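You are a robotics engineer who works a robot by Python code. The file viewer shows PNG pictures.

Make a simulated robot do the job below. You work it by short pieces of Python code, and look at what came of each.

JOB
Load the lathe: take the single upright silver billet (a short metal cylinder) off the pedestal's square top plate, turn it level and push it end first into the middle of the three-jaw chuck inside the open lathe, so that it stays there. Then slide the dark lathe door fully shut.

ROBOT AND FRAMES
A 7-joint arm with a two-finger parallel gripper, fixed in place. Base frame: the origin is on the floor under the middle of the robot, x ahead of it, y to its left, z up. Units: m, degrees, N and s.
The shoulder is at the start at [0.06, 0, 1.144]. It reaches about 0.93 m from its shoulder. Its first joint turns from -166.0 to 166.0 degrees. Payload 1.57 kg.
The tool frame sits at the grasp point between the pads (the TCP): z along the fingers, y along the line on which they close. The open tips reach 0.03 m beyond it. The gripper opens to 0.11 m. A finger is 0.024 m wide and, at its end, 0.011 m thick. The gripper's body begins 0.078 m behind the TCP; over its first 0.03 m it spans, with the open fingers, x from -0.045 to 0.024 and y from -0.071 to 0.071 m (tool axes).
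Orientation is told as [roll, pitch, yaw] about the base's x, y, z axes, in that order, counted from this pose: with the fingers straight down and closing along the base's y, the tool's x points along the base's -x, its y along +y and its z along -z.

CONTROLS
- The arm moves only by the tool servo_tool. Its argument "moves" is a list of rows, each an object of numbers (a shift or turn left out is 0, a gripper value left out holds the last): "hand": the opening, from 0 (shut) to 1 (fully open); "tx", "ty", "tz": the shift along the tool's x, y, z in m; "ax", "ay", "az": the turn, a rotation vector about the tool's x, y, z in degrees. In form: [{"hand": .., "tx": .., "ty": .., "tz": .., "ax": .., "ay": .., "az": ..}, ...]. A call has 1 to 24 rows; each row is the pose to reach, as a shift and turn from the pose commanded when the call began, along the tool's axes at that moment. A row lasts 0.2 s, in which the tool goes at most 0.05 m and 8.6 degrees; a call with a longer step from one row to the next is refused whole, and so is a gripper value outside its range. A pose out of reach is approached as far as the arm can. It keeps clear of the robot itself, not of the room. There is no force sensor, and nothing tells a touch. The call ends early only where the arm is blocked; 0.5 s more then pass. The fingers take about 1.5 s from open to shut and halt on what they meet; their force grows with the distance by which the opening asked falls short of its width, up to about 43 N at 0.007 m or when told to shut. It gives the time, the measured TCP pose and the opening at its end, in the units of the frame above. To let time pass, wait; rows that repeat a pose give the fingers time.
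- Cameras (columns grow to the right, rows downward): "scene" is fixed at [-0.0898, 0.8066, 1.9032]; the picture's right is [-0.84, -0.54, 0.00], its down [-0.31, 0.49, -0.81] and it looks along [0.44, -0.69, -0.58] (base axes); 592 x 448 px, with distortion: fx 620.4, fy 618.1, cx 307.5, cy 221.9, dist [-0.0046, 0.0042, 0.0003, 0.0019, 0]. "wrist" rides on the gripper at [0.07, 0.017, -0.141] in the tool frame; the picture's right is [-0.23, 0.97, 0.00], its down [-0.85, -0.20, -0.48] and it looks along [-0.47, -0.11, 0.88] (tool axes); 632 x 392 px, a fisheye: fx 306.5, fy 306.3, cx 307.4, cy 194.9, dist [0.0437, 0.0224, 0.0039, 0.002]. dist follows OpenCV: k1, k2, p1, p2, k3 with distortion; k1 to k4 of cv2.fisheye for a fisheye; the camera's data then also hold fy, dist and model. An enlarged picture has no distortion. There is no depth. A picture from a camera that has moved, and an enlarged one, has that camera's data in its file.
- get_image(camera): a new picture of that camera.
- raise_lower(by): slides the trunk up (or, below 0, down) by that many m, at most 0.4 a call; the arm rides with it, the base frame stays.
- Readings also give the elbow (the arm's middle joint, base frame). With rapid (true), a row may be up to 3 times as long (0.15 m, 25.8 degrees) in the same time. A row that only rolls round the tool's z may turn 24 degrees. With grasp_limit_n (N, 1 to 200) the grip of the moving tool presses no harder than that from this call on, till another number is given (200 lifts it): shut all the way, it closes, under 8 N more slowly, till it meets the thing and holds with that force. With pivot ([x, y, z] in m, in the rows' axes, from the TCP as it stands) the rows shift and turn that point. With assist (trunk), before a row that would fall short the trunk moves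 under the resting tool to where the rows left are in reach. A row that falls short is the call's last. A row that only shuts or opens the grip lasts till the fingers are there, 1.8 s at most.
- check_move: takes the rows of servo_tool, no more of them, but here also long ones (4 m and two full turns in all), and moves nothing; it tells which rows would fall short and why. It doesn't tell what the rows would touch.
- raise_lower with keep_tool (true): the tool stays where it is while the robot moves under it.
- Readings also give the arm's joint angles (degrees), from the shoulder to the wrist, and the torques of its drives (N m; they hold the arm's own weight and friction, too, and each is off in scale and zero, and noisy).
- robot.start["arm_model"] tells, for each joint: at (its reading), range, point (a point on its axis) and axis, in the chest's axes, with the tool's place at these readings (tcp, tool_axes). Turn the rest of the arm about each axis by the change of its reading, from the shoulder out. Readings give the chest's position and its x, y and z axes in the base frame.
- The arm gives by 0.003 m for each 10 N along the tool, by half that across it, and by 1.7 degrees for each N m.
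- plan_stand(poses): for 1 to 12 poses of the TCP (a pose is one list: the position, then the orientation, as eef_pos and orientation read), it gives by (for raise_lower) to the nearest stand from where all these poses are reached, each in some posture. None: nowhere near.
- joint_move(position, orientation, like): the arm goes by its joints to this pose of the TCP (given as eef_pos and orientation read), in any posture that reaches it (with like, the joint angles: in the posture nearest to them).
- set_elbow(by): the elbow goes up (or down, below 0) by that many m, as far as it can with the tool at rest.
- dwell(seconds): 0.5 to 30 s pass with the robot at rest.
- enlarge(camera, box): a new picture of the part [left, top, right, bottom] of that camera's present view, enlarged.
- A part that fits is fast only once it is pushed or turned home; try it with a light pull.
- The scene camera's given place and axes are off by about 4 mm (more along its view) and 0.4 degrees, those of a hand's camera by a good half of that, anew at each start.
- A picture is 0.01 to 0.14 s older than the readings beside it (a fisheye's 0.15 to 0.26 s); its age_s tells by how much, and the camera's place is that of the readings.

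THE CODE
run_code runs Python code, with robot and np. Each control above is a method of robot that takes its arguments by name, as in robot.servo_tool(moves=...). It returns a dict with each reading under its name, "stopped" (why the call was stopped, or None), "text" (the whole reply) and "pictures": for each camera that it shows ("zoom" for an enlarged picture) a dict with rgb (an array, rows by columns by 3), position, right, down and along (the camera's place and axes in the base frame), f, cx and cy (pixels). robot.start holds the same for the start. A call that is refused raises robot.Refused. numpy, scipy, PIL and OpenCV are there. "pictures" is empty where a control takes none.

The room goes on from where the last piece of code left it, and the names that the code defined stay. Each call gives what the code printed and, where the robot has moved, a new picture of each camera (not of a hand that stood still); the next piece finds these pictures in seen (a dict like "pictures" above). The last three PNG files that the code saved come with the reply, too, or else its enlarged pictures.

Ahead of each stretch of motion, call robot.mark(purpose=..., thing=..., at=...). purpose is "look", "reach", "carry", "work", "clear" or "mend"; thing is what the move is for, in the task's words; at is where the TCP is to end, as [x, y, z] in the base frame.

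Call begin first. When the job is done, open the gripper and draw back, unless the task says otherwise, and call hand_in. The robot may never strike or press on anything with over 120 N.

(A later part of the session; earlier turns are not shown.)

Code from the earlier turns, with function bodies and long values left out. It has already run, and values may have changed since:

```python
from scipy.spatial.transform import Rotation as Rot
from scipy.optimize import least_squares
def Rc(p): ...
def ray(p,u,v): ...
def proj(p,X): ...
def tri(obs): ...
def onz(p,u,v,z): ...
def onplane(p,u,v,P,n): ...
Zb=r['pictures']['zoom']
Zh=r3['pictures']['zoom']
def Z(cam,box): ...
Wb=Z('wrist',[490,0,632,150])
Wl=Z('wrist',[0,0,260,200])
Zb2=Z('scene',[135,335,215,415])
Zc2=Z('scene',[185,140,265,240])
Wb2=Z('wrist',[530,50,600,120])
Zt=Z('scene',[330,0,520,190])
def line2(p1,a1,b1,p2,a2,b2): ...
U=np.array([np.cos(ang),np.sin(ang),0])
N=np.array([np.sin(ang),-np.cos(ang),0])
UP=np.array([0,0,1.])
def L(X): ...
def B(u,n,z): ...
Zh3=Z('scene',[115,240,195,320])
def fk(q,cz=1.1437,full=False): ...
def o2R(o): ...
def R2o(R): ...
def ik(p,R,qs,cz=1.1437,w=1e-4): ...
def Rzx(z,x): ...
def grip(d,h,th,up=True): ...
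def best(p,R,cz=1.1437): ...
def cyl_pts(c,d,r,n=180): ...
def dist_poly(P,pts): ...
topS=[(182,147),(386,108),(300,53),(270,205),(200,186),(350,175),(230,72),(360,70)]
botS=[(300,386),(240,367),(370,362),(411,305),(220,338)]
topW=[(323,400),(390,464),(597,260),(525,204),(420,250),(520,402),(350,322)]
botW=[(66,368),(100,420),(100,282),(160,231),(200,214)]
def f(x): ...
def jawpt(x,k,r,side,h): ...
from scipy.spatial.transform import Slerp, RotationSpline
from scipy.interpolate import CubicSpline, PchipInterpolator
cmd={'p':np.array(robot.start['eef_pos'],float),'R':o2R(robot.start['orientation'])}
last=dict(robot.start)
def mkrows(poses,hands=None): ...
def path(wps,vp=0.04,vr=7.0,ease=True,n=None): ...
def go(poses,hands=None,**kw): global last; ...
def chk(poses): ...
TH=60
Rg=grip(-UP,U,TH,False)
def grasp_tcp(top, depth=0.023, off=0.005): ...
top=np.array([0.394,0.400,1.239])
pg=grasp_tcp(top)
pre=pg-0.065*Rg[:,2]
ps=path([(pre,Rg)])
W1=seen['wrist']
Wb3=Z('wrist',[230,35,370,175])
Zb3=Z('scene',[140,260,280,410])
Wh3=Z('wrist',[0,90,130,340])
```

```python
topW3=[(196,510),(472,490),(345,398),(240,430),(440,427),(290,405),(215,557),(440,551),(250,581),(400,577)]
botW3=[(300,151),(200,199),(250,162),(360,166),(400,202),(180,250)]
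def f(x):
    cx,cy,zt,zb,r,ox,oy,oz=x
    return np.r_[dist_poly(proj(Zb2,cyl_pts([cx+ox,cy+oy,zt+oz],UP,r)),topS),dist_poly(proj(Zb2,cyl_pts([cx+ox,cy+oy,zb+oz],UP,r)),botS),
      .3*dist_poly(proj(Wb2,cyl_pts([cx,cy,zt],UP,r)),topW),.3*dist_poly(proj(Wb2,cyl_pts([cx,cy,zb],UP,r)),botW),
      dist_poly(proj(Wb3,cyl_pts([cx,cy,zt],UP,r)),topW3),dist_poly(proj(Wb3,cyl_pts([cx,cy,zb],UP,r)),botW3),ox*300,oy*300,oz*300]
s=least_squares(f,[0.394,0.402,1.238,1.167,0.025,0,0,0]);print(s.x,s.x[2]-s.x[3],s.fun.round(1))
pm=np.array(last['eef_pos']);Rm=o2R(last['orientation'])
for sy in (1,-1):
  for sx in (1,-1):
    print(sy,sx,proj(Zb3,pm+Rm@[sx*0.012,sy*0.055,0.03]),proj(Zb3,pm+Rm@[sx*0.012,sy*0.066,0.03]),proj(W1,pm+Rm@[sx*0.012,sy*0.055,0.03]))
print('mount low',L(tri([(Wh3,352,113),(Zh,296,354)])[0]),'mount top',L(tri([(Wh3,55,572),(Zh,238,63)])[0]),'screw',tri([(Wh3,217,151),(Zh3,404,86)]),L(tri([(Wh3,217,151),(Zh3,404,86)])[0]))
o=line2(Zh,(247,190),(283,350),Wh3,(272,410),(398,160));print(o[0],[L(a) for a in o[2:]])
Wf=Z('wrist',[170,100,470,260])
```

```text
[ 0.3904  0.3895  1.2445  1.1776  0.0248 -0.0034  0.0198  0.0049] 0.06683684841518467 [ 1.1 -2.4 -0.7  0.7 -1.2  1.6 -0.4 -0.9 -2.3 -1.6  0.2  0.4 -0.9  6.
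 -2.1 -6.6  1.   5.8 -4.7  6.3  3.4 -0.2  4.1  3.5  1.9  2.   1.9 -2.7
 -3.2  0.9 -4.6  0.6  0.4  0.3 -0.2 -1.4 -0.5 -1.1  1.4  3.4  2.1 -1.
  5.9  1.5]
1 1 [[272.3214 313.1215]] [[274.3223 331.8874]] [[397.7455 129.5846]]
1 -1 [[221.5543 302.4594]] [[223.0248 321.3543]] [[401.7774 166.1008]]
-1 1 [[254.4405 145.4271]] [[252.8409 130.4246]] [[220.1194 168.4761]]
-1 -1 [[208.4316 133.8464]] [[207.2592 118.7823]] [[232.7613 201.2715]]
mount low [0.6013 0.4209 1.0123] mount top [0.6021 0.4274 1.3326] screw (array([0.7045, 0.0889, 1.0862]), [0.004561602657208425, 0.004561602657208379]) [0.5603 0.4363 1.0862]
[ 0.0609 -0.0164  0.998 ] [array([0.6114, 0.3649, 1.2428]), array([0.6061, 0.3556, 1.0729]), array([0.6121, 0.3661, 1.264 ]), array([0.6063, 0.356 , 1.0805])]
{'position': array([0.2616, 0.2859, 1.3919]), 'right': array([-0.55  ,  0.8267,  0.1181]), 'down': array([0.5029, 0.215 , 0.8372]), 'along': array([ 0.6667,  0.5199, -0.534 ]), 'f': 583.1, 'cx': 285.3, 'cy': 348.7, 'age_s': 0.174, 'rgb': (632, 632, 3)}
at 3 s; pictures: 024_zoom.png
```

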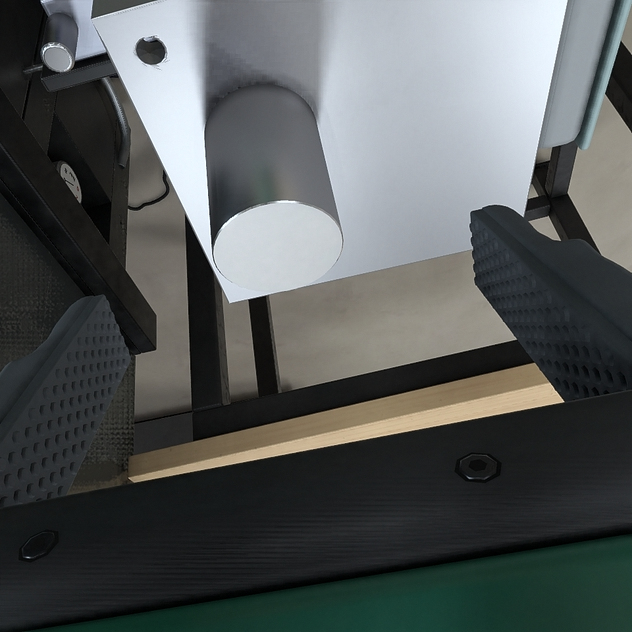

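```python
for nm,p,t,b in [('S',Zb2,topS,botS),('W0',Wb2,topW,botW),('W1',Wb3,topW3,botW3)]:
    def f(x):
        cx,cy,zt,zb=x;r=0.025
        return np.r_[dist_poly(proj(p,cyl_pts([cx,cy,zt],UP,r)),t),dist_poly(proj(p,cyl_pts([cx,cy,zb],UP,r)),b)]
    s=least_squares(f,[0.394,0.402,1.238,1.167]);print(nm,s.x,s.x[2]-s.x[3],np.abs(s.fun).max())
for nm,obs in [('top',[(Zb2,284,129),(Wb2,460,334),(Wb3,334,496)]),('h1',[(Zb2,491,186),(Wb,211,531),(Wb3,65,81)]),('h3',[(Zb,429,440),(Wb,361,368),(W1,420.5,12.5)]),('c2',[(Zb,109,249),(Wb,288,626),(Wb3,232,615)])]:
    for ij in [(0,1),(0,2),(1,2)]:
        print(nm,ij,tri([obs[i] for i in ij]))
a=robot.get_image(camera='wrist');print(a['text'],{k:v for k,v in a['pictures']['wrist'].items() if k!='rgb'})
print(np.abs(a['pictures']['wrist']['rgb'].astype(int)-W1['rgb']).mean())
```

```text
S [0.3887 0.4079 1.2473 1.1796] 0.06767676868381312 2.1001069622507007
W0 [0.3931 0.3961 1.2427 1.1739] 0.06878121959722283 2.4390407765196698
W1 [0.3916 0.3903 1.2427 1.1756] 0.06709824547175769 2.8065756992892625
top (0, 1) (array([0.3942, 0.4024, 1.2376]), [0.0007185795988604333, 0.0007185795988604078])
top (0, 2) (array([0.4005, 0.3978, 1.2301]), [2.7766070594632734e-05, 2.7766070594502742e-05])
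top (1, 2) (array([0.3893, 0.3894, 1.2461]), [0.002478784902009255, 0.0024787849020091804])
h1 (0, 1) (array([0.3833, 0.3441, 1.167 ]), [0.0011255182212260152, 0.001125518221226046])
h1 (0, 2) (array([0.3899, 0.3381, 1.1571]), [0.0008798253224871467, 0.0008798253224869972])
h1 (1, 2) (array([0.3785, 0.3339, 1.1788]), [0.0013554172349781863, 0.0013554172349783636])
h3 (0, 1) (array([0.2794, 0.4472, 1.1685]), [0.0016232414866486366, 0.0016232414866486039])
h3 (0, 2) (array([0.2818, 0.444 , 1.1622]), [0.0023636177311648883, 0.002363617731164882])
h3 (1, 2) (array([0.2784, 0.4253, 1.1887]), [0.0010091021334507281, 0.0010091021334509057])
c2 (0, 1) (array([0.5112, 0.4488, 1.1676]), [7.10598306037407e-05, 7.105983060361652e-05])
c2 (0, 2) (array([0.5168, 0.4456, 1.1616]), [0.0005891029123700943, 0.0005891029123701824])
c2 (1, 2) (array([0.5057, 0.439 , 1.1745]), [0.0021229844017233842, 0.0021229844017231297])
taken {'position': array([0.2616, 0.2859, 1.3919]), 'right': array([-0.55  ,  0.8267,  0.1181]), 'down': array([0.5029, 0.215 , 0.8372]), 'along': array([ 0.6667,  0.5199, -0.534 ]), 'f': 306.5, 'cx': 307.4, 'cy': 194.9, 'fy': 306.3, 'dist': array([0.0437, 0.0224, 0.0039, 0.002 ]), 'model': 'fisheye', 'age_s': 0.174}
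3.3948269181090156
at 3 s; pictures: none, as the robot has not moved
```

```python
Zf1=Z('scene',[170,275,240,375])
Wf1=Z('wrist',[185,150,255,220])
Wf2=Z('wrist',[380,110,450,180])
```

```text
{'position': array([-0.0898,  0.8066,  1.9032]), 'right': array([-0.8424, -0.5388,  0.    ]), 'down': array([-0.3125,  0.4886, -0.8146]), 'along': array([ 0.4389, -0.6862, -0.58  ]), 'f': 2780.2, 'cx': 756.0, 'cy': -239.2, 'age_s': 0.025, 'rgb': (450, 592, 3)}
{'position': array([0.2616, 0.2859, 1.3919]), 'right': array([-0.55  ,  0.8267,  0.1181]), 'down': array([0.5029, 0.215 , 0.8372]), 'along': array([ 0.6667,  0.5199, -0.534 ]), 'f': 2357.6, 'cx': 1015.8, 'cy': 396.4, 'age_s': 0.174, 'rgb': (632, 632, 3)}
{'position': array([0.2616, 0.2859, 1.3919]), 'right': array([-0.55  ,  0.8267,  0.1181]), 'down': array([0.5029, 0.215 , 0.8372]), 'along': array([ 0.6667,  0.5199, -0.534 ]), 'f': 2357.6, 'cx': -566.9, 'cy': 730.8, 'age_s': 0.174, 'rgb': (632, 632, 3)}
at 3 s; pictures: 026_zoom.png, 027_zoom.png, 028_zoom.png
```

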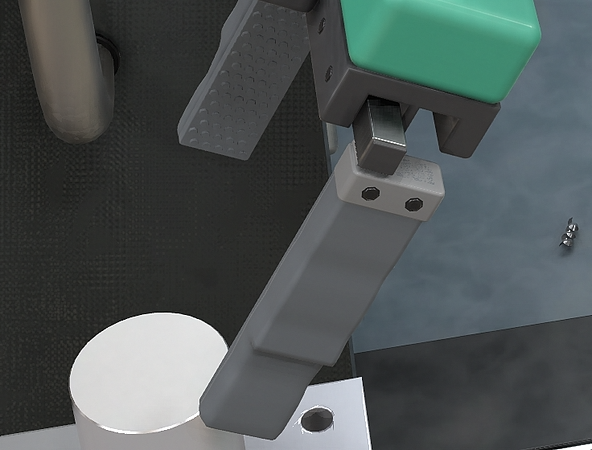

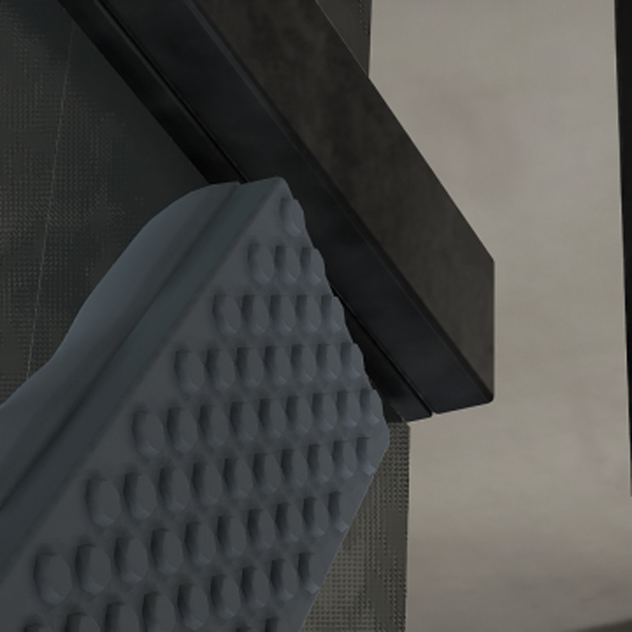

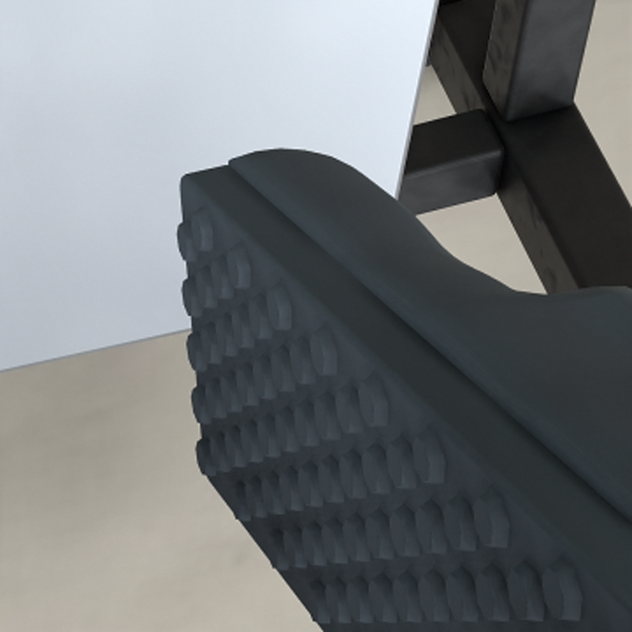

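```python
Wp1=Z('wrist',[390,0,450,50])
Zp1=Z('scene',[90,350,240,448])
Wp2=Z('wrist',[205,0,305,80])
```

```text
{'position': array([0.2616, 0.2859, 1.3919]), 'right': array([-0.55  ,  0.8267,  0.1181]), 'down': array([0.5029, 0.215 , 0.8372]), 'along': array([ 0.6667,  0.5199, -0.534 ]), 'f': 2349.8, 'cx': -692.0, 'cy': 1828.6, 'age_s': 0.174, 'rgb': (632, 632, 3)}
{'position': array([-0.0898,  0.8066,  1.9032]), 'right': array([-0.8424, -0.5388,  0.    ]), 'down': array([-0.3125,  0.4886, -0.8146]), 'along': array([ 0.4389, -0.6862, -0.58  ]), 'f': 2436.7, 'cx': 857.3, 'cy': -473.9, 'age_s': 0.025, 'rgb': (450, 592, 3)}
{'position': array([0.2616, 0.2859, 1.3919]), 'right': array([-0.55  ,  0.8267,  0.1181]), 'down': array([0.5029, 0.215 , 0.8372]), 'along': array([ 0.6667,  0.5199, -0.534 ]), 'f': 1648.7, 'cx': 645.1, 'cy': 1252.4, 'age_s': 0.174, 'rgb': (632, 632, 3)}
at 3 s; pictures: 029_zoom.png, 030_zoom.png, 031_zoom.png
```

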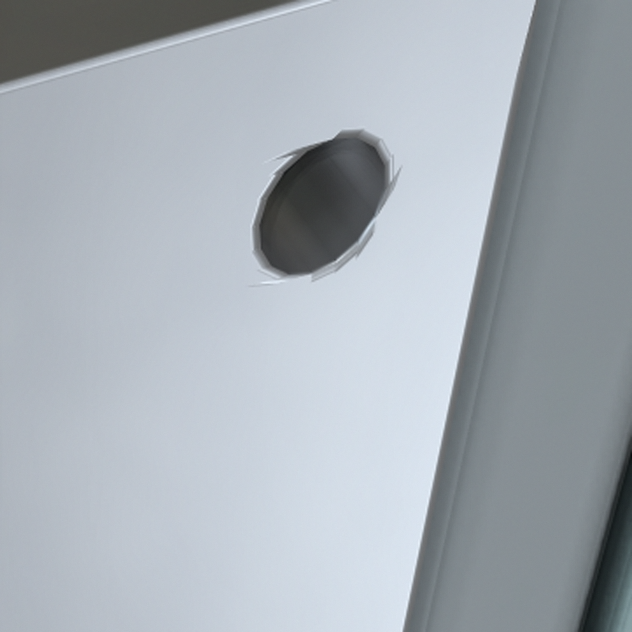

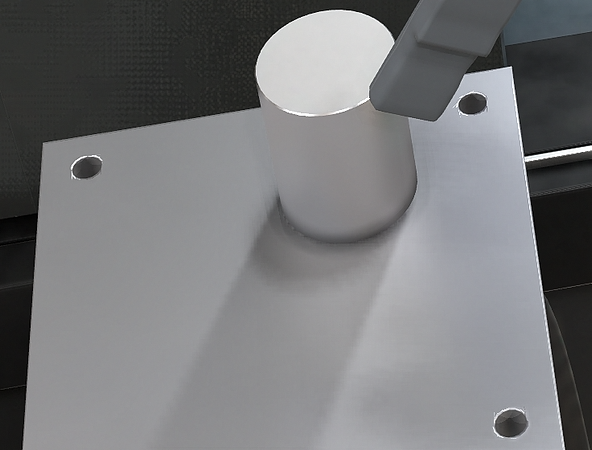

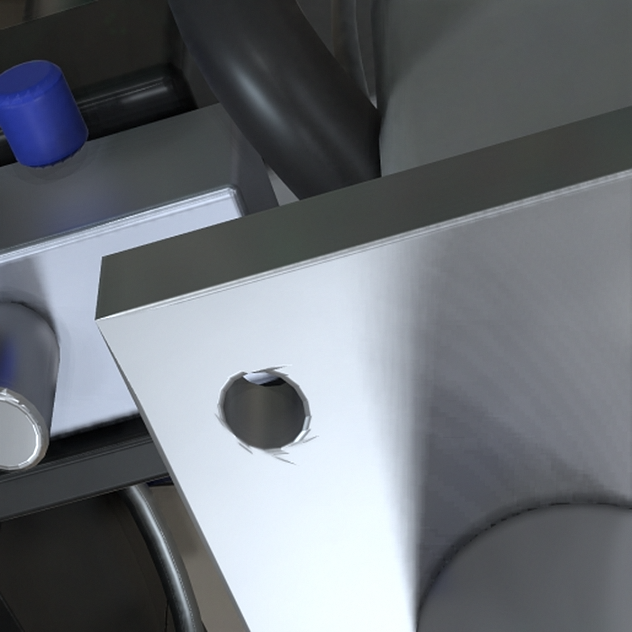

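```python
def corr(p,c,pose=None):
    # c: 6 numbers in the camera's own frame; pose: (tcp, 6 numbers in base) for that stand's reading noise
    R=Rc(p);q=dict(p);pos=np.array(p['position'])+R.T@c[:3];R2=(R.T@Rot.from_rotvec(c[3:6]).as_matrix())
    if pose is not None:
        t,e=pose;Q=Rot.from_rotvec(e[3:]).as_matrix();pos=t+Q@(pos-t)+e[:3];R2=Q@R2
    q['position']=pos;q['right'],q['down'],q['along']=R2.T;return q
stands=[(np.array(robot.start['eef_pos']),o2R(robot.start['orientation'])),(pm,Rm)]
def angres(p,X,uv):
    c=Rc(p)@(np.array(X)-p['position']);c/=np.linalg.norm(c);d=Rc(p)@ray(p,*uv);return (c-d)
class BA:
    def __init__(s): s.names=[];s.x0=[];s.sig=[];s.idx={}
    def add(s,n,v,sig=None):
        v=np.atleast_1d(np.array(v,float));s.idx[n]=slice(len(s.x0),len(s.x0)+len(v));s.x0+=list(v)
        s.sig+=list(np.broadcast_to(np.inf if sig is None else sig,v.shape))
    def solve(s,fun,init=None,**kw):
        x0=np.array(s.x0);sg=np.array(s.sig);m=np.isfinite(sg);xs=x0.copy()
        if init:
            for n,v in init.items():
                if n in s.idx and len(v)==len(xs[s.idx[n]]): xs[s.idx[n]]=v
        def F(x): return np.r_[fun({n:x[i] for n,i in s.idx.items()}),((x-x0)[m]/sg[m])]
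        o=least_squares(F,xs,x_scale=1e-3,**kw);C=np.linalg.pinv(o.jac.T@o.jac);sd=np.sqrt(np.diag(C))
        s.o=o;s.C=C;return {n:o.x[i] for n,i in s.idx.items()},{n:sd[i] for n,i in s.idx.items()}
rad=np.radians
PTS={'h1':[('S',Zb2,(491,186),1.5),(0,Wb,(211,531),1),(1,Wp2,(264,410),2)],
 'h2':[('S',Zp1,(86,167),1),(0,Wb,(293,606),1)],
 'h3':[('S',Zp1,(511,423),1),(0,Wb,(361,368),1),(1,Wp1,(321,206),3)],
 'c1':[('S',Zp1,(512,67),1),(0,Wb,(187,537),1),(1,Wp2,(97,320),2)],
 'c2':[('S',Zp1,(43,142),1),(0,Wb,(288,626),1),(1,Wb3,(232,615),1.5)],
 'screw':[('S',Zh3,(404,86),2),(1,Wh3,(217,151),1.5)],
 'tool':[('S',Zt,(246,390),2),(0,Wl,(240,571),1.5)]}
def base_res(v):
    def cam(k,p): return corr(p,v['cs']) if k=='S' else corr(p,v['cw'],(stands[k][0],v['e%d'%k]))
    def tl(k,t):
        e=v['e%d'%k];return stands[k][0]+e[:3]+Rot.from_rotvec(e[3:]).as_matrix()@stands[k][1]@np.array(t)
    out=[]
    for n,ob in PTS.items():
        for k,p,uv,sg in ob: out.append((proj(cam(k,p),v[n])[0]-uv)/sg)
    cx,cy,zt,zb,r=v['bil']
    for k,p,t,b in [('S',Zb2,topS,botS),(0,Wb2,topW,botW),(1,Wb3,topW3,botW3)]:
        c=cam(k,p);out+= [dist_poly(proj(c,cyl_pts([cx,cy,zt-0.0005],UP,r,90)),t)/2,dist_poly(proj(c,cyl_pts([cx,cy,zb+0.0005],UP,r,90)),b)/2.5]
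    out.append([(v[n][2]-zb)/0.0003 for n in ['h1','h2','h3','c1','c2']])
    fx,fy,fz=v['fin']
    for k,p,sx,sy,uv,sg in [(1,Wf1,1,-1,(283,177),8),(1,Wf1,-1,-1,(391,435),8),(1,Wf2,1,1,(183,175),8),(1,Wf2,-1,1,(203,472),8),('S',Zf1,-1,-1,(180,143),2),('S',Zf1,1,-1,(247,160),2)]:
        out.append((proj(cam(k,p),tl(1,[sx*fx,sy*fy,fz]))[0]-uv)/sg)
    return out,cam,tl
def base_ba():
    b=BA();b.add('cs',np.zeros(6),[.004,.004,.006]+[rad(.4)]*3);b.add('cw',np.zeros(6),[.0025,.0025,.004]+[rad(.25)]*3)
    for k in range(len(stands)): b.add('e%d'%k,np.zeros(6),[.0005]*3+[rad(.12)]*3)
    for n,ob in PTS.items(): b.add(n,tri([(p,*uv) for k,p,uv,sg in ob])[0])
    b.add('bil',[0.394,0.398,1.24,1.17,0.025]);b.add('fin',[0.0115,0.0557,0.03],[0.0007,0.0007,0.001]);return b
b=base_ba();V,SD=b.solve(lambda v:np.concatenate(base_res(v)[0]))
for n in V: print(n,V[n],SD[n])
print(b.o.fun.round(1),2*b.o.cost)
```

```text
cs [-0.0006 -0.0003  0.0056  0.0036  0.0016 -0.0021] [0.0025 0.0024 0.0034 0.0025 0.0027 0.0028]
cw [ 0.001   0.0012  0.0062  0.0017 -0.0002  0.0014] [0.0005 0.0007 0.001  0.0024 0.0024 0.0021]
e0 [ 0.     -0.0001  0.      0.     -0.0003  0.    ] [0.0005 0.0005 0.0005 0.0018 0.0019 0.0017]
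e1 [-0.      0.0002  0.     -0.0007  0.0005  0.    ] [0.0005 0.0005 0.0005 0.0019 0.0018 0.0019]
h1 [0.3852 0.339  1.1688] [0.0007 0.0007 0.0013]
h2 [0.4881 0.4424 1.1688] [0.0011 0.0009 0.0013]
h3 [0.2825 0.4417 1.1688] [0.0007 0.0009 0.0013]
c1 [0.3845 0.3162 1.1687] [0.0007 0.0007 0.0013]
c2 [0.5109 0.4429 1.1688] [0.0012 0.0009 0.0013]
screw [0.6901 0.0987 1.0993] [0.0042 0.003  0.0036]
tool [ 0.4705 -0.5471  1.0724] [0.0071 0.0219 0.0151]
bil [0.3974 0.3963 1.2384 1.1688 0.0252] [0.0007 0.0007 0.0011 0.0013 0.0001]
fin [0.0116 0.0559 0.0299] [0.0003 0.0004 0.0009]
[ 0.5  0.3  0.   0.4  0.   0.3  0.1 -0.   0.3  0.3 -0.1  0.1 -0.   0.1
 -0.  -0.1 -0.3 -0.4  0.4 -0.7 -0.1 -0.1  0.2  0.4  0.4 -1.  -0.7  0.7
  0.  -0.2  0.2 -0.2 -0.1  0.1 -0.1  0.   0.6 -1.1  0.1 -0.3 -1.1  0.3
  0.3 -0.1 -0.4 -0.1  0.4  0.1  0.1  0.3  0.6  0.  -0.1  1.4  1.7  0.4
 -0.1  0.4  0.3  0.6 -0.1  0.6  0.1 -0.5 -1.   0.7 -1.5 -0.7 -1.  -1.
 -1.3 -0.3 -0.  -0.1  0.6  1.   0.7 -0.  -0.1  0.1 -0.3 -0.1 -0.2  0.
 -0.3  0.1 -0.3  0.4  0.3  0.3  0.2  0.5  0.2  0.4 -0.2 -0.1  0.9  0.5
  0.2 -0.3  0.4  0.5  1.5  0.4 -0.   0.3  0.  -0.3  0.   0.  -0.1  0.
 -0.1  0.3  0.  -0.3  0.2  0.   0.1  0.2 -0.1] 30.00529207408607
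at 3 s; pictures: none, as the robot has not moved
```

```python
top=np.array([V['bil'][0],V['bil'][1],V['bil'][2]])
pg=grasp_tcp(top,depth=0.0235);print(pg)
robot.mark(purpose='reach',thing='silver billet',at=pg.tolist())
ps=path([(pg,Rg)],vp=0.018);n=len(ps)
r=go(ps+[ps[-1]],[0.68]*n+[0.0])
```

```text
[0.3911 0.39   1.2469]
clock: 3.7
eef_pos: [0.37, 0.3744, 1.2912]
orientation: [-0.1, -29.6, 45.2]
opening: 0.0751
joint angles: [-41.8, -25.9, 85.6, 1.8, -56.7, 88.2, 53.8]
joint torques: [0.76, -9.84, -9.78, -7.59, 0.38, -0.21, 0.0]
elbow: [0.125, 0.0555, 1.3086]
out of reach, approached as far as the arm can: row 2 (row 2: joint 4 at its end (1 is at the shoulder); short by 0.009 m and 0.0 degrees)
joints allow a turn about the tool's z of: [140.0, -250.0]
trunk travel left (down, up): [-0.529, 0.061]
chest position: [0.0006, -0.0007, 1.1213]
chest axes: [[1.0, 0.0, 0.0], [0.0, 1.0, -0.0001], [0.0, 0.0001, 1.0]]
stopped None L [ 0.5264 -0.0022  1.2912] errL [-0.0259 -0.0039  0.0443] rot errL [-0.0871 -0.3999  0.0503]
at 4 s; pictures: scene, wrist
```

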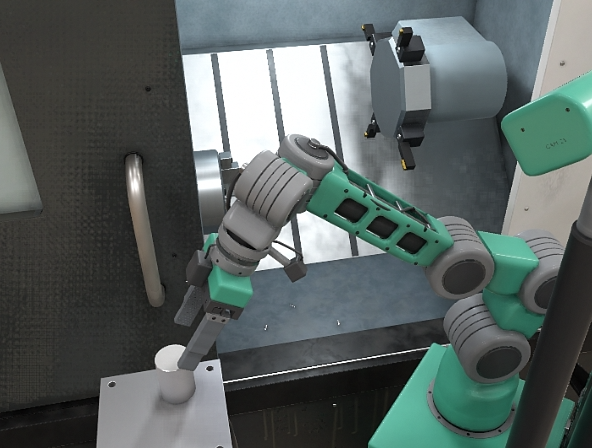

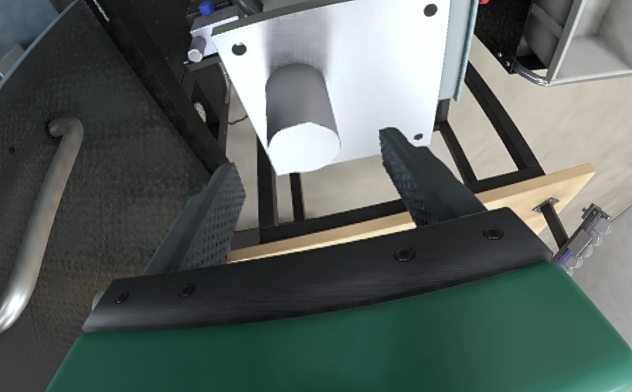

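```python
def sync():
    cmd['p']=np.array(last['eef_pos'],float);cmd['R']=o2R(last['orientation'])
sync()
q=np.array(last['joint angles'],float);cz=last['chest position'][2]
a,Rr,pts=fk(q,cz,True);print(a,R2o(Rr),pts[3])
chk(path([(pg,Rg)],vp=0.018))
for j5 in [-56,-45,-30,-20,-10,-5,0,5,10]:
  for j3 in [85,60,40,20,0]:
    def f(x):
        qq=np.r_[x[:2],j3,x[2],j5,x[3:]];a,b=fk(qq,cz);return np.r_[a-cmd['p'],0.3*Rot.from_matrix(b@cmd['R'].T).as_rotvec()]
    s=least_squares(f,[q[0],q[1],q[3]+40,q[5],-j5]);x=s.x;qq=np.r_[x[:2],j3,x[2],j5,x[3:]]
    print(qq.round(0),round(np.linalg.norm(s.fun),4),fk(qq,cz,True)[2][3])
```

```text
[0.372  0.374  1.2901] [ -0.1165 -29.5227  45.1074] [0.1237 0.0568 1.3089]
would fall short: row 1, 2, 3, 4 (row 1: joint 4 at its end (1 is at the shoulder); short by 0.005 m and 0.0 degrees; another posture of the arm reaches the last pose; with assist the robot looks for a place from which the rows are in reach)
[-42. -26.  85.   3. -56.  88.  53.] 0.0011 [0.1224 0.0561 1.3109]
[-40. -18.  60.  25. -56.  85.  52.] 0.0285 [0.1242 0.0546 1.3613]
[-39. -10.  40.  41. -56.  83.  50.] 0.0447 [0.1251 0.0532 1.3919]
[-38.  -1.  20.  54. -56.  81.  49.] 0.0559 [0.126  0.0522 1.4132]
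[-38.   9.   0.  66. -56.  80.  48.] 0.0619 [0.1265 0.0517 1.4248]
[-43. -29.  85.   7. -45.  88.  43.] 0.0061 [0.1146 0.051  1.3147]
[-41. -22.  60.  32. -45.  83.  41.] 0.0301 [0.11  0.043 1.367]
[-39. -15.  40.  48. -45.  79.  39.] 0.0439 [0.1071 0.0383 1.3981]
[-38.  -6.  20.  63. -45.  77.  37.] 0.0532 [0.1053 0.0354 1.4196]
[-38.   3.   0.  75. -45.  76.  36.] 0.0582 [0.1044 0.034  1.4313]
[-45. -33.  85.  12. -30.  87.  30.] 0.011 [0.1035 0.043  1.3194]
[-42. -28.  60.  40. -30.  79.  27.] 0.0279 [0.0906 0.0278 1.3723]
[-41. -21.  40.  58. -30.  75.  25.] 0.0372 [0.0843 0.0209 1.4029]
[-40. -12.  20.  72. -30.  72.  24.] 0.0434 [0.0806 0.0171 1.4239]
[-39.  -2.   0.  85. -30.  70.  23.] 0.0468 [0.0788 0.0153 1.4354]
[-46. -36.  85.  16. -20.  86.  21.] 0.0128 [0.0962 0.0375 1.322 ]
[-44. -31.  60.  45. -20.  77.  19.] 0.0241 [0.0807 0.0201 1.374 ]
[-43. -23.  40.  62. -20.  72.  17.] 0.0302 [0.0738 0.0129 1.4041]
[-43. -14.  20.  76. -20.  69.  16.] 0.0343 [0.07   0.0091 1.4248]
[-42.  -5.   0.  89. -20.  67.  16.] 0.0365 [0.0682 0.0074 1.4361]
[-48. -38.  85.  19. -10.  84.  12.] 0.0135 [0.0899 0.033  1.3238]
[-47. -33.  60.  48. -10.  76.  11.] 0.0191 [0.0742 0.0151 1.3748]
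[-46. -25.  40.  65. -10.  71.  11.] 0.0221 [0.0676 0.0079 1.4045]
[-46. -16.  20.  79. -10.  68.  10.] 0.0241 [0.064  0.004  1.4251]
[-46.  -6.   0.  91. -10.  66.  10.] 0.0252 [0.0624 0.0023 1.4363]
[-49. -38.  85.  20.  -5.  84.   8.] 0.0135 [0.0875 0.0314 1.3244]
[-48. -33.  60.  49.  -5.  75.   8.] 0.0163 [0.0722 0.0136 1.375 ]
[-48. -25.  40.  66.  -5.  70.   7.] 0.0178 [0.0659 0.0064 1.4046]
[-48. -16.  20.  80.  -5.  67.   7.] 0.0188 [0.0624 0.0026 1.4251]
[-48.  -7.   0.  92.  -5.  65.   7.] 0.0193 [0.0609 0.0009 1.4363]
[-50. -39.  85.  21.   0.  83.   4.] 0.0133 [0.0855 0.0302 1.3249]
[-50. -33.  60.  49.   0.  75.   4.] 0.0133 [0.0709 0.0129 1.3751]
[-50. -26.  40.  66.   0.  70.   4.] 0.0133 [0.0649 0.0057 1.4046]
[-50. -16.  20.  80.   0.  67.   4.] 0.0133 [0.0617 0.0019 1.4251]
[-50.  -7.   0.  92.   0.  65.   4.] 0.0133 [0.0603 0.0002 1.4363]
[-51. -39.  85.  22.   5.  83.   0.] 0.013 [0.0841 0.0297 1.3251]
[-51. -34.  60.  49.   5.  75.   1.] 0.0103 [0.0703 0.0128 1.3752]
[-52. -26.  40.  66.   5.  70.   1.] 0.0088 [0.0646 0.0057 1.4046]
[-52. -16.  20.  80.   5.  67.   1.] 0.0078 [0.0616 0.0019 1.4251]
[-52.  -7.   0.  92.   5.  65.   1.] 0.0073 [0.0603 0.0002 1.4363]
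[-52. -40.  85.  22.  10.  82.  -4.] 0.0126 [0.0831 0.0297 1.3252]
[-53. -33.  60.  49.  10.  74.  -3.] 0.0072 [0.0703 0.0135 1.3751]
[-54. -25.  40.  66.  10.  70.  -2.] 0.0043 [0.0649 0.0066 1.4046]
[-54. -16.  20.  80.  10.  67.  -2.] 0.0023 [0.0621 0.0028 1.4251]
[-54.  -6.   0.  92.  10.  65.  -1.] 0.0012 [0.0609 0.0011 1.4363]
at 4 s; pictures: scene, wrist
```

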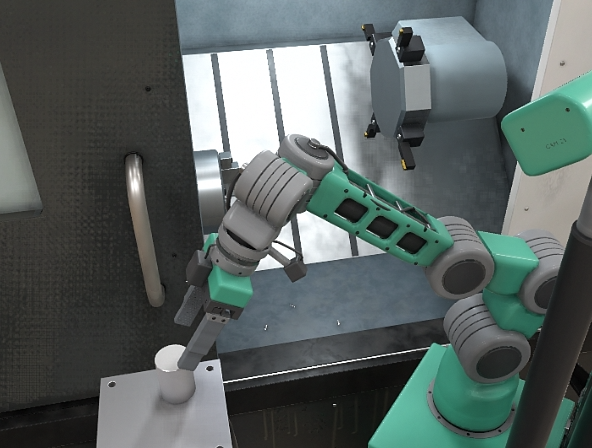

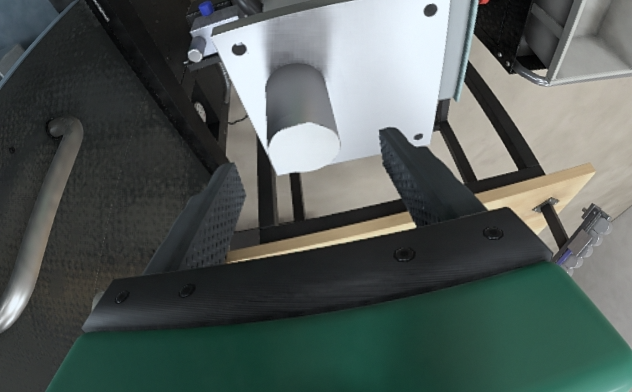

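```python
def gpose(az,depth=0.0235,off=0.005,back=0):
    h=np.array([np.cos(rad(az)),np.sin(rad(az)),0]);R=grip(-UP,h,TH,False)
    corner=top-UP*depth+h*(-off*np.sin(rad(TH)))
    return corner-0.012*R[:,0]-(0.03+back)*R[:,2],R
def sim(ps,q,cz,w=3e-3):
    out=[]
    for p,R in ps:
        for it in range(3): q,e=ik(p,R,q,cz,w=w)
        out.append((q,e))
    return out
for az in [52,56,60,65,70]:
    ps=path([gpose(az,back=0.03),gpose(az)],vp=0.018,vr=5);print(az,len(ps));chk(ps)
    o=sim(ps,q,cz);print(o[len(o)//2][0].round(0),o[-1][0].round(0),max(e for _,e in o))
```

```text
52 5
every row is in reach
[-38. -25.  88.   2. -60.  82.  47.] [-41. -30.  95.   2. -42.  81.  32.] 0.002484319882466445
56 5
every row is in reach
[-36. -25.  83.   8. -64.  79.  46.] [-38. -26.  91.   2. -55.  79.  39.] 9.634356187674795e-08
60 6
every row is in reach
[-35. -23.  79.  13. -66.  76.  43.] [-36. -23.  87.   4. -63.  77.  41.] 1.2563209986580736e-07
65 7
every row is in reach
[-34. -22.  71.  19. -69.  75.  44.] [-34. -21.  81.  10. -66.  74.  38.] 1.146112418823523e-07
70 8
every row is in reach
[-32. -18.  65.  24. -74.  72.  41.] [-33. -19.  76.  15. -70.  71.  35.] 1.0076042147683165e-07
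at 4 s; pictures: scene, wrist
```

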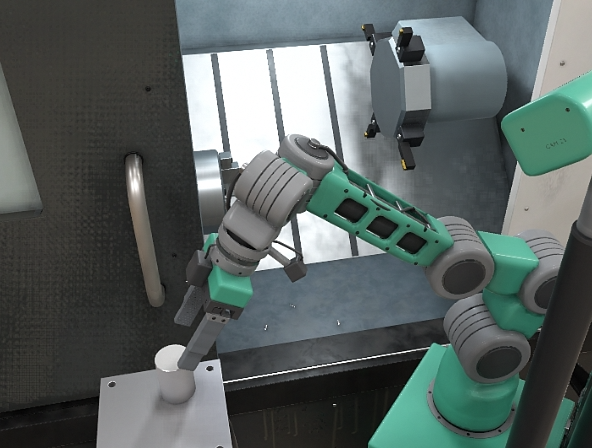

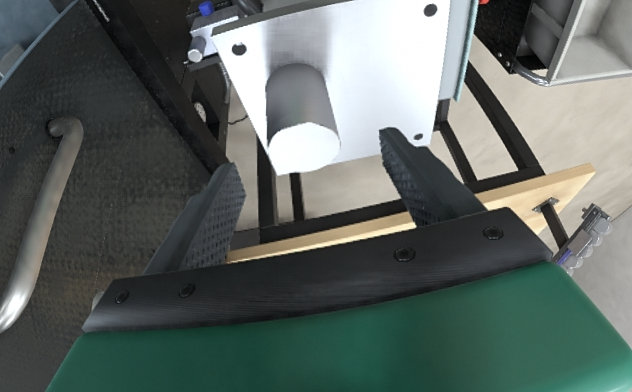

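```python
AZ=62
pg,Rg=gpose(AZ)
ps=path([gpose(AZ-3,back=0.03),(pg,Rg)],vp=0.018,vr=5)
print(robot.check_move(moves=mkrows(ps))['text'])
robot.mark(purpose='reach',thing='silver billet',at=pg.tolist())
r=go(ps)
Wg=Z('wrist',[220,60,400,240]);Zg=Z('scene',[135,315,235,415])
```

```text
every row is in reach
clock: 5.4
eef_pos: [0.3931, 0.3864, 1.2491]
orientation: [0.1, -30.4, 62.0]
opening: 0.0751
joint angles: [-35.6, -26.1, 84.2, 12.8, -57.9, 74.4, 33.7]
joint torques: [1.0, -10.13, -10.11, -7.74, 0.49, -0.42, -0.08]
elbow: [0.1294, 0.0532, 1.3138]
joints allow a turn about the tool's z of: [170.0, -220.0]
trunk travel left (down, up): [-0.529, 0.061]
chest position: [0.0004, -0.0007, 1.1211]
chest axes: [[1.0, 0.0, 0.0002], [0.0, 1.0, -0.0001], [-0.0002, 0.0001, 1.0]]
stopped None L [0.5512 0.0057 1.2491] errL [-0.0015  0.0014  0.0022] rot errL [0.199  0.3576 0.0503]
{'position': array([0.3161, 0.2783, 1.3343]), 'right': array([-0.7685,  0.6289,  0.1182]), 'down': array([0.4112, 0.3439, 0.8442]), 'along': array([ 0.4902,  0.6974, -0.5228]), 'f': 989.9, 'cx': 306.3, 'cy': 477.7, 'age_s': 0.188, 'rgb': (632, 632, 3)}
{'position': array([-0.0898,  0.8066,  1.9032]), 'right': array([-0.8424, -0.5388,  0.    ]), 'down': array([-0.3125,  0.4886, -0.8146]), 'along': array([ 0.4389, -0.6862, -0.58  ]), 'f': 2777.9, 'cx': 845.7, 'cy': -418.7, 'age_s': 0.039, 'rgb': (450, 592, 3)}
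at 5 s; pictures: scene, wrist, 044_zoom.png, 045_zoom.png
```

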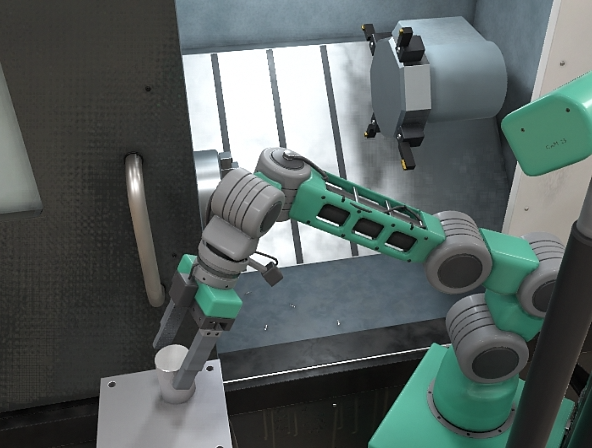

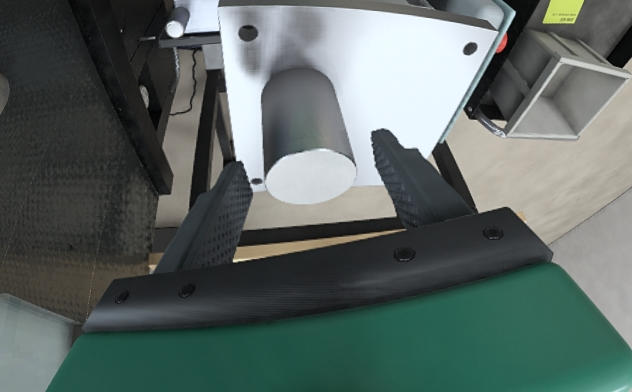

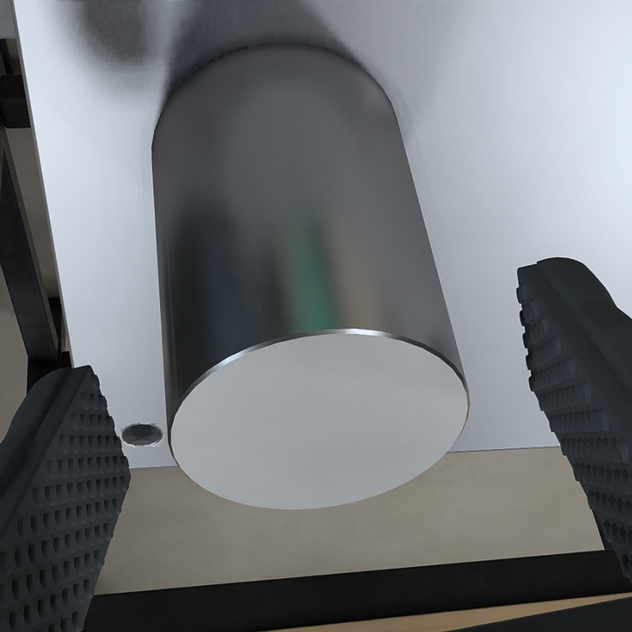

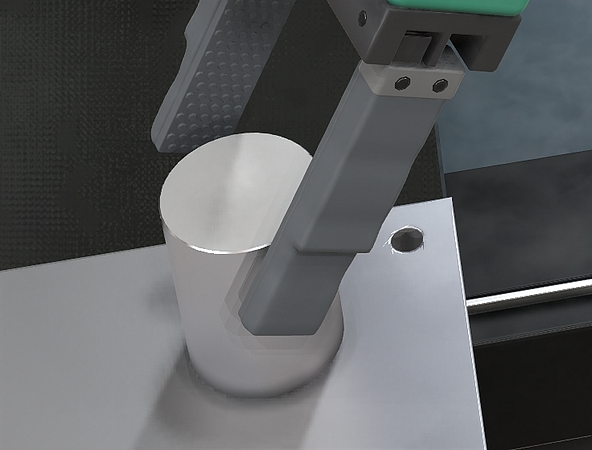

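```python
stands.append((np.array(last['eef_pos']),o2R(last['orientation'])))
topW4=[(168,443),(469,405),(345,328),(230,355),(430,346),(298,510),(400,487),(200,484),(455,442)]
botW4=[(290,43),(200,69),(165,103),(360,68),(390,102),(245,49)]
PTS['h1'].append((2,seen['wrist'],(248,33),0.7));PTS['h3'].append((2,seen['wrist'],(469.5,48.5),0.7));PTS['h2'].append((2,Wg,(142,434),1.5))
def res2(v):
    out,cam,tl=base_res(v);cx,cy,zt,zb,r=v['bil'];c=cam(2,Wg)
    out+=[dist_poly(proj(c,cyl_pts([cx,cy,zt-0.0005],UP,r,90)),topW4)/2,dist_poly(proj(c,cyl_pts([cx,cy,zb+0.0005],UP,r,90)),botW4)/2.5]
    return out,cam,tl
b=base_ba();V,SD=b.solve(lambda v:np.concatenate(res2(v)[0]),init=V)
for n in ['cs','cw','e0','e1','e2','bil','fin']: print(n,V[n],SD[n])
print(2*b.o.cost,len(b.o.fun),np.abs(b.o.fun).max())
top=V['bil'][:3].copy();pg2,_=gpose(AZ);d=pg2-(stands[2][0]+V['e2'][:3]);print('corr',d,Rg.T@d)
```

```text
cs [ 0.0008 -0.0013  0.0062  0.0029 -0.     -0.0054] [0.0024 0.0023 0.0031 0.0024 0.0027 0.0026]
cw [0.0004 0.0017 0.0058 0.0037 0.0024 0.0013] [0.0005 0.0006 0.0009 0.0021 0.0022 0.0019]
e0 [-0.0002 -0.0001 -0.0001 -0.0008 -0.0007  0.0015] [0.0005 0.0005 0.0005 0.0017 0.0019 0.0017]
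e1 [-0.0008  0.0007  0.0003 -0.0002  0.      0.0012] [0.0004 0.0004 0.0004 0.0018 0.0017 0.0018]
e2 [ 0.0009 -0.0006 -0.0003 -0.0006  0.0023 -0.0018] [0.0004 0.0004 0.0004 0.0019 0.0018 0.0019]
bil [0.3959 0.3966 1.2394 1.1699 0.0253] [0.0006 0.0006 0.001  0.0011 0.0001]
fin [0.0116 0.0559 0.0295] [0.0003 0.0003 0.0009]
58.224432612728414 148 1.8762344666358968
corr [-0.0023  0.003  -0.0009] [-0.0009  0.0034  0.0016]
at 5 s; pictures: none, as the robot has not moved
```

```python
pt=cmd['p']+Rg@np.array([-0.0003,0.003,0.002])
robot.mark(purpose='reach',thing='silver billet',at=pt.tolist())
r=go([(pt,Rg),(pt,Rg)],[None,0.0])
Wg2=Z('wrist',[220,60,400,240]);Zg2=Z('scene',[135,315,235,415])
```

```text
clock: 7.0
eef_pos: [0.3928, 0.3896, 1.2458]
orientation: [0.2, -30.3, 61.9]
opening: 0.0504
joint angles: [-36.3, -27.7, 85.6, 13.9, -54.3, 74.1, 30.8]
joint torques: [0.59, -10.39, -10.2, -8.16, 0.44, -0.38, -0.03]
elbow: [0.1245, 0.0468, 1.3103]
joints allow a turn about the tool's z of: [170.0, -220.0]
trunk travel left (down, up): [-0.529, 0.061]
chest position: [-0.0001, -0.0002, 1.125]
chest axes: [[1.0, 0.0, 0.0], [0.0, 1.0, -0.0001], [0.0, 0.0001, 1.0]]
stopped None L [0.5532 0.0032 1.2458] errL [0.0002 0.0021 0.0005] rot errL [0.2525 0.237  0.0005]
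{'position': array([0.317 , 0.2804, 1.3313]), 'right': array([-0.7685,  0.629 ,  0.1175]), 'down': array([0.4105, 0.3439, 0.8445]), 'along': array([ 0.4908,  0.6972, -0.5225]), 'f': 989.9, 'cx': 306.3, 'cy': 477.7, 'age_s': 0.201, 'rgb': (632, 632, 3)}
{'position': array([-0.0898,  0.8066,  1.9032]), 'right': array([-0.8424, -0.5388,  0.    ]), 'down': array([-0.3125,  0.4886, -0.8146]), 'along': array([ 0.4389, -0.6862, -0.58  ]), 'f': 2777.9, 'cx': 845.7, 'cy': -418.7, 'age_s': 0.019, 'rgb': (450, 592, 3)}
at 7 s; pictures: scene, wrist, 048_zoom.png, 049_zoom.png
```

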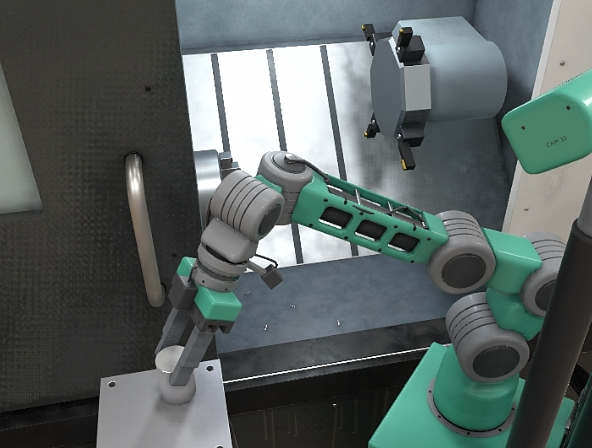

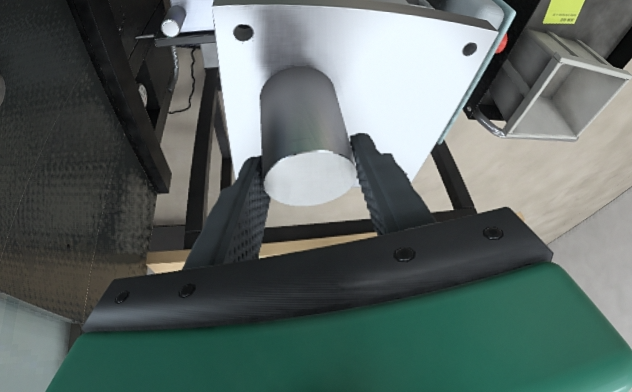

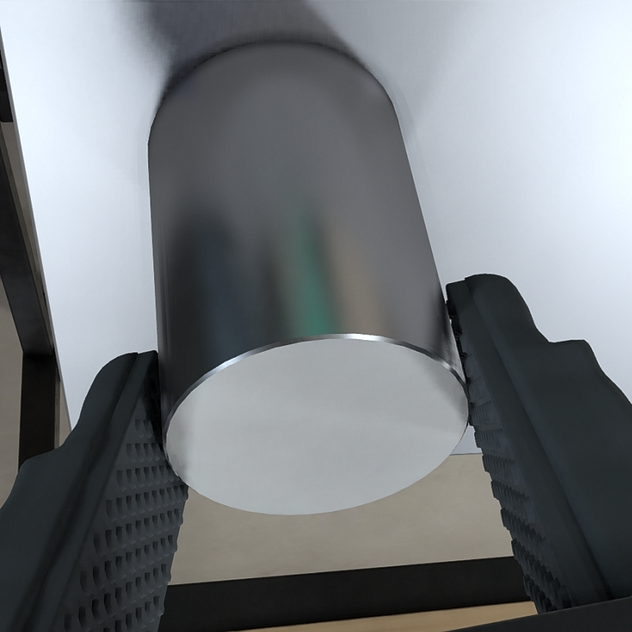

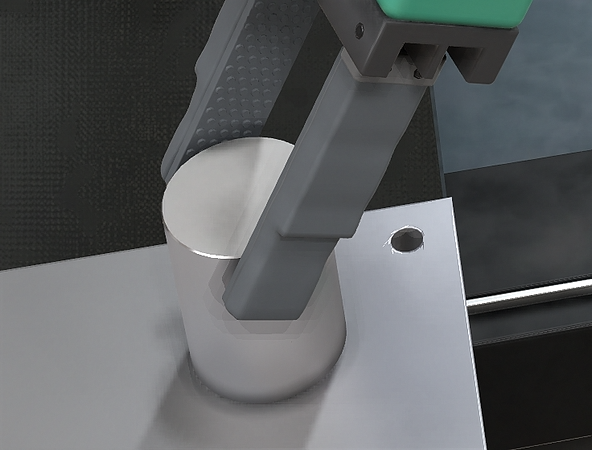

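```python
stands.append((np.array(last['eef_pos']),o2R(last['orientation'])))
q=np.array(last['joint angles'],float);cz=last['chest position'][2]
d_t=np.array([0.5,0,np.sqrt(3)/2]);top_t=Rg.T@(top-pg2);top_t[1]=0;front_t=top_t+0.07*d_t;print(top_t,front_t)
Ri=grip(U,N,TH,False)
def tcp_for(front,R): return front-R@front_t
cs=V['cs']
for n in [0.58,0.62,0.66,0.7]: print(L(onplane(corr(Zc2,cs),283,228,B(0,n,0),N)))
pv=tcp_for(B(0.30,0.62,1.115),Ri);print(L(pv))
sl=Slerp([0,1],Rot.from_matrix([cmd['R'],Ri]));print(np.degrees((Rot.from_matrix(cmd['R']).inv()*Rot.from_matrix(Ri)).magnitude()))
def carry(fr):
    return path([(B(0.545,0.012,1.29),sl(fr[0]).as_matrix()),(B(0.45,0.20,1.28),sl(fr[1]).as_matrix()),(B(0.31,0.42,1.20),sl(fr[2]).as_matrix()),(pv,Ri)],vp=0.042,vr=7.5)
for fr in [(0.02,0.33,0.7),(0.02,0.25,0.6)]:
    ps=carry(fr);print(len(ps));chk(ps+[(tcp_for(B(0.435,0.65,1.09),Ri),Ri)] if len(ps)<24 else ps)
    for (p,R),(qq,e) in zip(ps,sim(ps,q,cz)):
        print(L(p).round(3),'front',L(p+R@front_t).round(3),'wrist',L(p-0.243*R[:,2]).round(2),qq.round(0),round(e,4))
```

```text
[-0.0035  0.      0.0118] [0.0315 0.     0.0724]
[0.4381 0.58   1.1424]
[0.4358 0.62   1.1173]
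[0.4336 0.66   1.0921]
[0.4313 0.7    1.067 ]
[0.2215 0.6111 1.115 ]
130.1920046061499
20
every row is in reach
[0.55  0.005 1.265] front [0.559 0.001 1.187] wrist [0.43 0.04 1.47] [-36. -26.  79.  18. -56.  74.  33.] 0.0
[0.541 0.019 1.302] front [0.552 0.014 1.224] wrist [0.42 0.06 1.51] [-32. -23.  66.  26. -63.  72.  39.] 0.0
[0.525 0.051 1.319] front [0.541 0.041 1.243] wrist [0.39 0.1  1.51] [-24. -28.  66.  31. -67.  66.  42.] 0.0
[0.508 0.086 1.318] front [0.53  0.071 1.244] wrist [0.35 0.13 1.5 ] [-16. -36.  71.  35. -69.  59.  43.] 0.0
[0.491 0.12  1.31 ] front [0.519 0.101 1.238] wrist [0.32 0.17 1.48] [ -7. -44.  77.  40. -71.  52.  42.] 0.0
[0.474 0.154 1.298] front [0.508 0.132 1.23 ] wrist [0.29 0.2  1.45] [  2. -51.  82.  45. -73.  45.  42.] 0.0
[0.456 0.188 1.285] front [0.496 0.164 1.221] wrist [0.26 0.23 1.42] [ 11. -56.  85.  50. -76.  38.  41.] 0.0
[0.437 0.222 1.271] front [0.482 0.196 1.212] wrist [0.23 0.26 1.4 ] [ 19. -58.  88.  54. -79.  32.  41.] 0.0
[0.417 0.255 1.259] front [0.467 0.229 1.204] wrist [0.2  0.29 1.37] [ 27. -59.  91.  57. -81.  27.  40.] 0.0
[0.395 0.289 1.247] front [0.451 0.262 1.198] wrist [0.17 0.31 1.34] [ 34. -59.  93.  58. -84.  22.  40.] 0.0
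[0.373 0.321 1.236] front [0.434 0.296 1.192] wrist [0.14 0.33 1.31] [ 40. -50.  82.  69. -84.  18.  35.] 0.0
[0.351 0.354 1.224] front [0.416 0.33  1.186] wrist [0.12 0.35 1.29] [ 45. -37.  67.  82. -84.  14.  29.] 0.0
[0.33  0.387 1.213] front [0.398 0.366 1.18 ] wrist [0.09 0.37 1.26] [ 49. -21.  49.  95. -84.  11.  24.] 0.0
[0.31  0.421 1.2  ] front [0.382 0.402 1.173] wrist [0.07 0.39 1.24] [ 53.  -2.  24. 109. -84.   7.  19.] 0.0001
[0.291 0.455 1.186] front [0.366 0.44  1.165] wrist [0.05 0.41 1.21] [ 55.  16.   2. 120. -84.   4.  18.] 0.001
[0.274 0.489 1.171] front [0.351 0.479 1.155] wrist [0.04 0.43 1.19] [ 57.  22.   1. 117. -84.   0.  21.] 0.0012
[0.258 0.524 1.155] front [0.336 0.519 1.145] wrist [0.03 0.44 1.17] [ 58.  27.   2. 113. -84.  -3.  25.] 0.0
[0.243 0.559 1.139] front [0.322 0.559 1.133] wrist [0.02 0.46 1.15] [ 58.  32.   2. 109. -83.  -7.  29.] 0.0
[0.229 0.594 1.123] front [0.307 0.6   1.121] wrist [0.01 0.48 1.12] [ 59.  37.   2. 105. -81. -11.  34.] 0.0
[0.222 0.611 1.115] front [0.3   0.62  1.115] wrist [0.01 0.49 1.12] [ 59.  40.   1. 103. -80. -13.  37.] 0.0
22
would fall short: row 14, 15, 16, 17, 18 (row 14: joint 5 at its end (1 is at the shoulder); short by 0.026 m and 5.0 degrees; another posture of the arm reaches the last pose; with assist the robot looks for a place from which the rows are in reach)
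[0.55  0.004 1.265] front [0.559 0.001 1.187] wrist [0.43 0.04 1.47] [-36. -26.  79.  18. -56.  74.  33.] 0.0
[0.541 0.019 1.301] front [0.552 0.013 1.223] wrist [0.42 0.06 1.51] [-32. -23.  67.  26. -62.  72.  38.] 0.0
[0.525 0.051 1.317] front [0.54  0.042 1.24 ] wrist [0.39 0.09 1.51] [-25. -26.  64.  31. -68.  67.  42.] 0.0
[0.507 0.087 1.316] front [0.526 0.074 1.24 ] wrist [0.36 0.13 1.5 ] [-16. -33.  68.  35. -71.  61.  42.] 0.0
[0.49  0.122 1.308] front [0.513 0.106 1.234] wrist [0.33 0.17 1.49] [ -8. -39.  72.  39. -74.  55.  41.] 0.0
[0.473 0.157 1.296] front [0.5   0.138 1.225] wrist [0.3  0.21 1.46] [  1. -43.  76.  42. -77.  49.  39.] 0.0
[0.455 0.19  1.284] front [0.487 0.169 1.214] wrist [0.28 0.24 1.44] [  9. -46.  79.  45. -79.  44.  38.] 0.0
[0.437 0.224 1.271] front [0.473 0.2   1.205] wrist [0.25 0.27 1.42] [ 17. -48.  82.  48. -82.  39.  36.] 0.0
[0.417 0.257 1.259] front [0.458 0.232 1.196] wrist [0.22 0.3  1.39] [ 25. -47.  81.  53. -84.  34.  34.] 0.0
[0.397 0.289 1.247] front [0.442 0.263 1.188] wrist [0.19 0.33 1.37] [ 31. -41.  72.  64. -84.  30.  28.] 0.0
[0.375 0.321 1.236] front [0.426 0.294 1.181] wrist [0.16 0.35 1.34] [ 37. -32.  59.  77. -84.  26.  22.] 0.0
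[0.354 0.353 1.225] front [0.409 0.326 1.175] wrist [0.13 0.38 1.32] [ 43. -19.  42.  90. -84.  22.  17.] 0.0
[0.333 0.384 1.214] front [0.393 0.358 1.169] wrist [0.1  0.4  1.29] [ 47.  -2.  18. 106. -84.  19.  13.] 0.0
[0.314 0.413 1.203] front [0.379 0.389 1.164] wrist [0.08 0.41 1.27] [ 51.  19. -13. 122. -84.  16.  12.] 0.0026
[0.297 0.441 1.191] front [0.366 0.42  1.159] wrist [0.06 0.43 1.24] [ 53.  23. -13. 122. -84.  12.  13.] 0.0062
[0.283 0.469 1.18 ] front [0.355 0.45  1.153] wrist [0.05 0.44 1.22] [ 55.  27. -13. 121. -84.   9.  16.] 0.0079
[0.27  0.495 1.169] front [0.344 0.48  1.147] wrist [0.03 0.45 1.2 ] [ 57.  31. -13. 119. -84.   5.  19.] 0.0076
[0.258 0.521 1.157] front [0.334 0.511 1.141] wrist [0.02 0.46 1.18] [ 58.  35. -13. 117. -84.   1.  22.] 0.0055
[0.247 0.547 1.145] front [0.325 0.542 1.134] wrist [0.02 0.47 1.16] [ 59.  38. -10. 114. -84.  -2.  25.] 0.0017
[0.237 0.573 1.133] front [0.315 0.573 1.127] wrist [0.01 0.48 1.14] [ 59.  41. -10. 111. -83.  -7.  29.] 0.0
[0.227 0.598 1.121] front [0.305 0.604 1.119] wrist [0.01 0.48 1.12] [ 59.  44.  -9. 109. -81. -11.  34.] 0.0
[0.222 0.611 1.115] front [0.3   0.62  1.115] wrist [0.01 0.49 1.12] [ 59.  45.  -9. 108. -80. -13.  37.] 0.0
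at 7 s; pictures: scene, wrist
```

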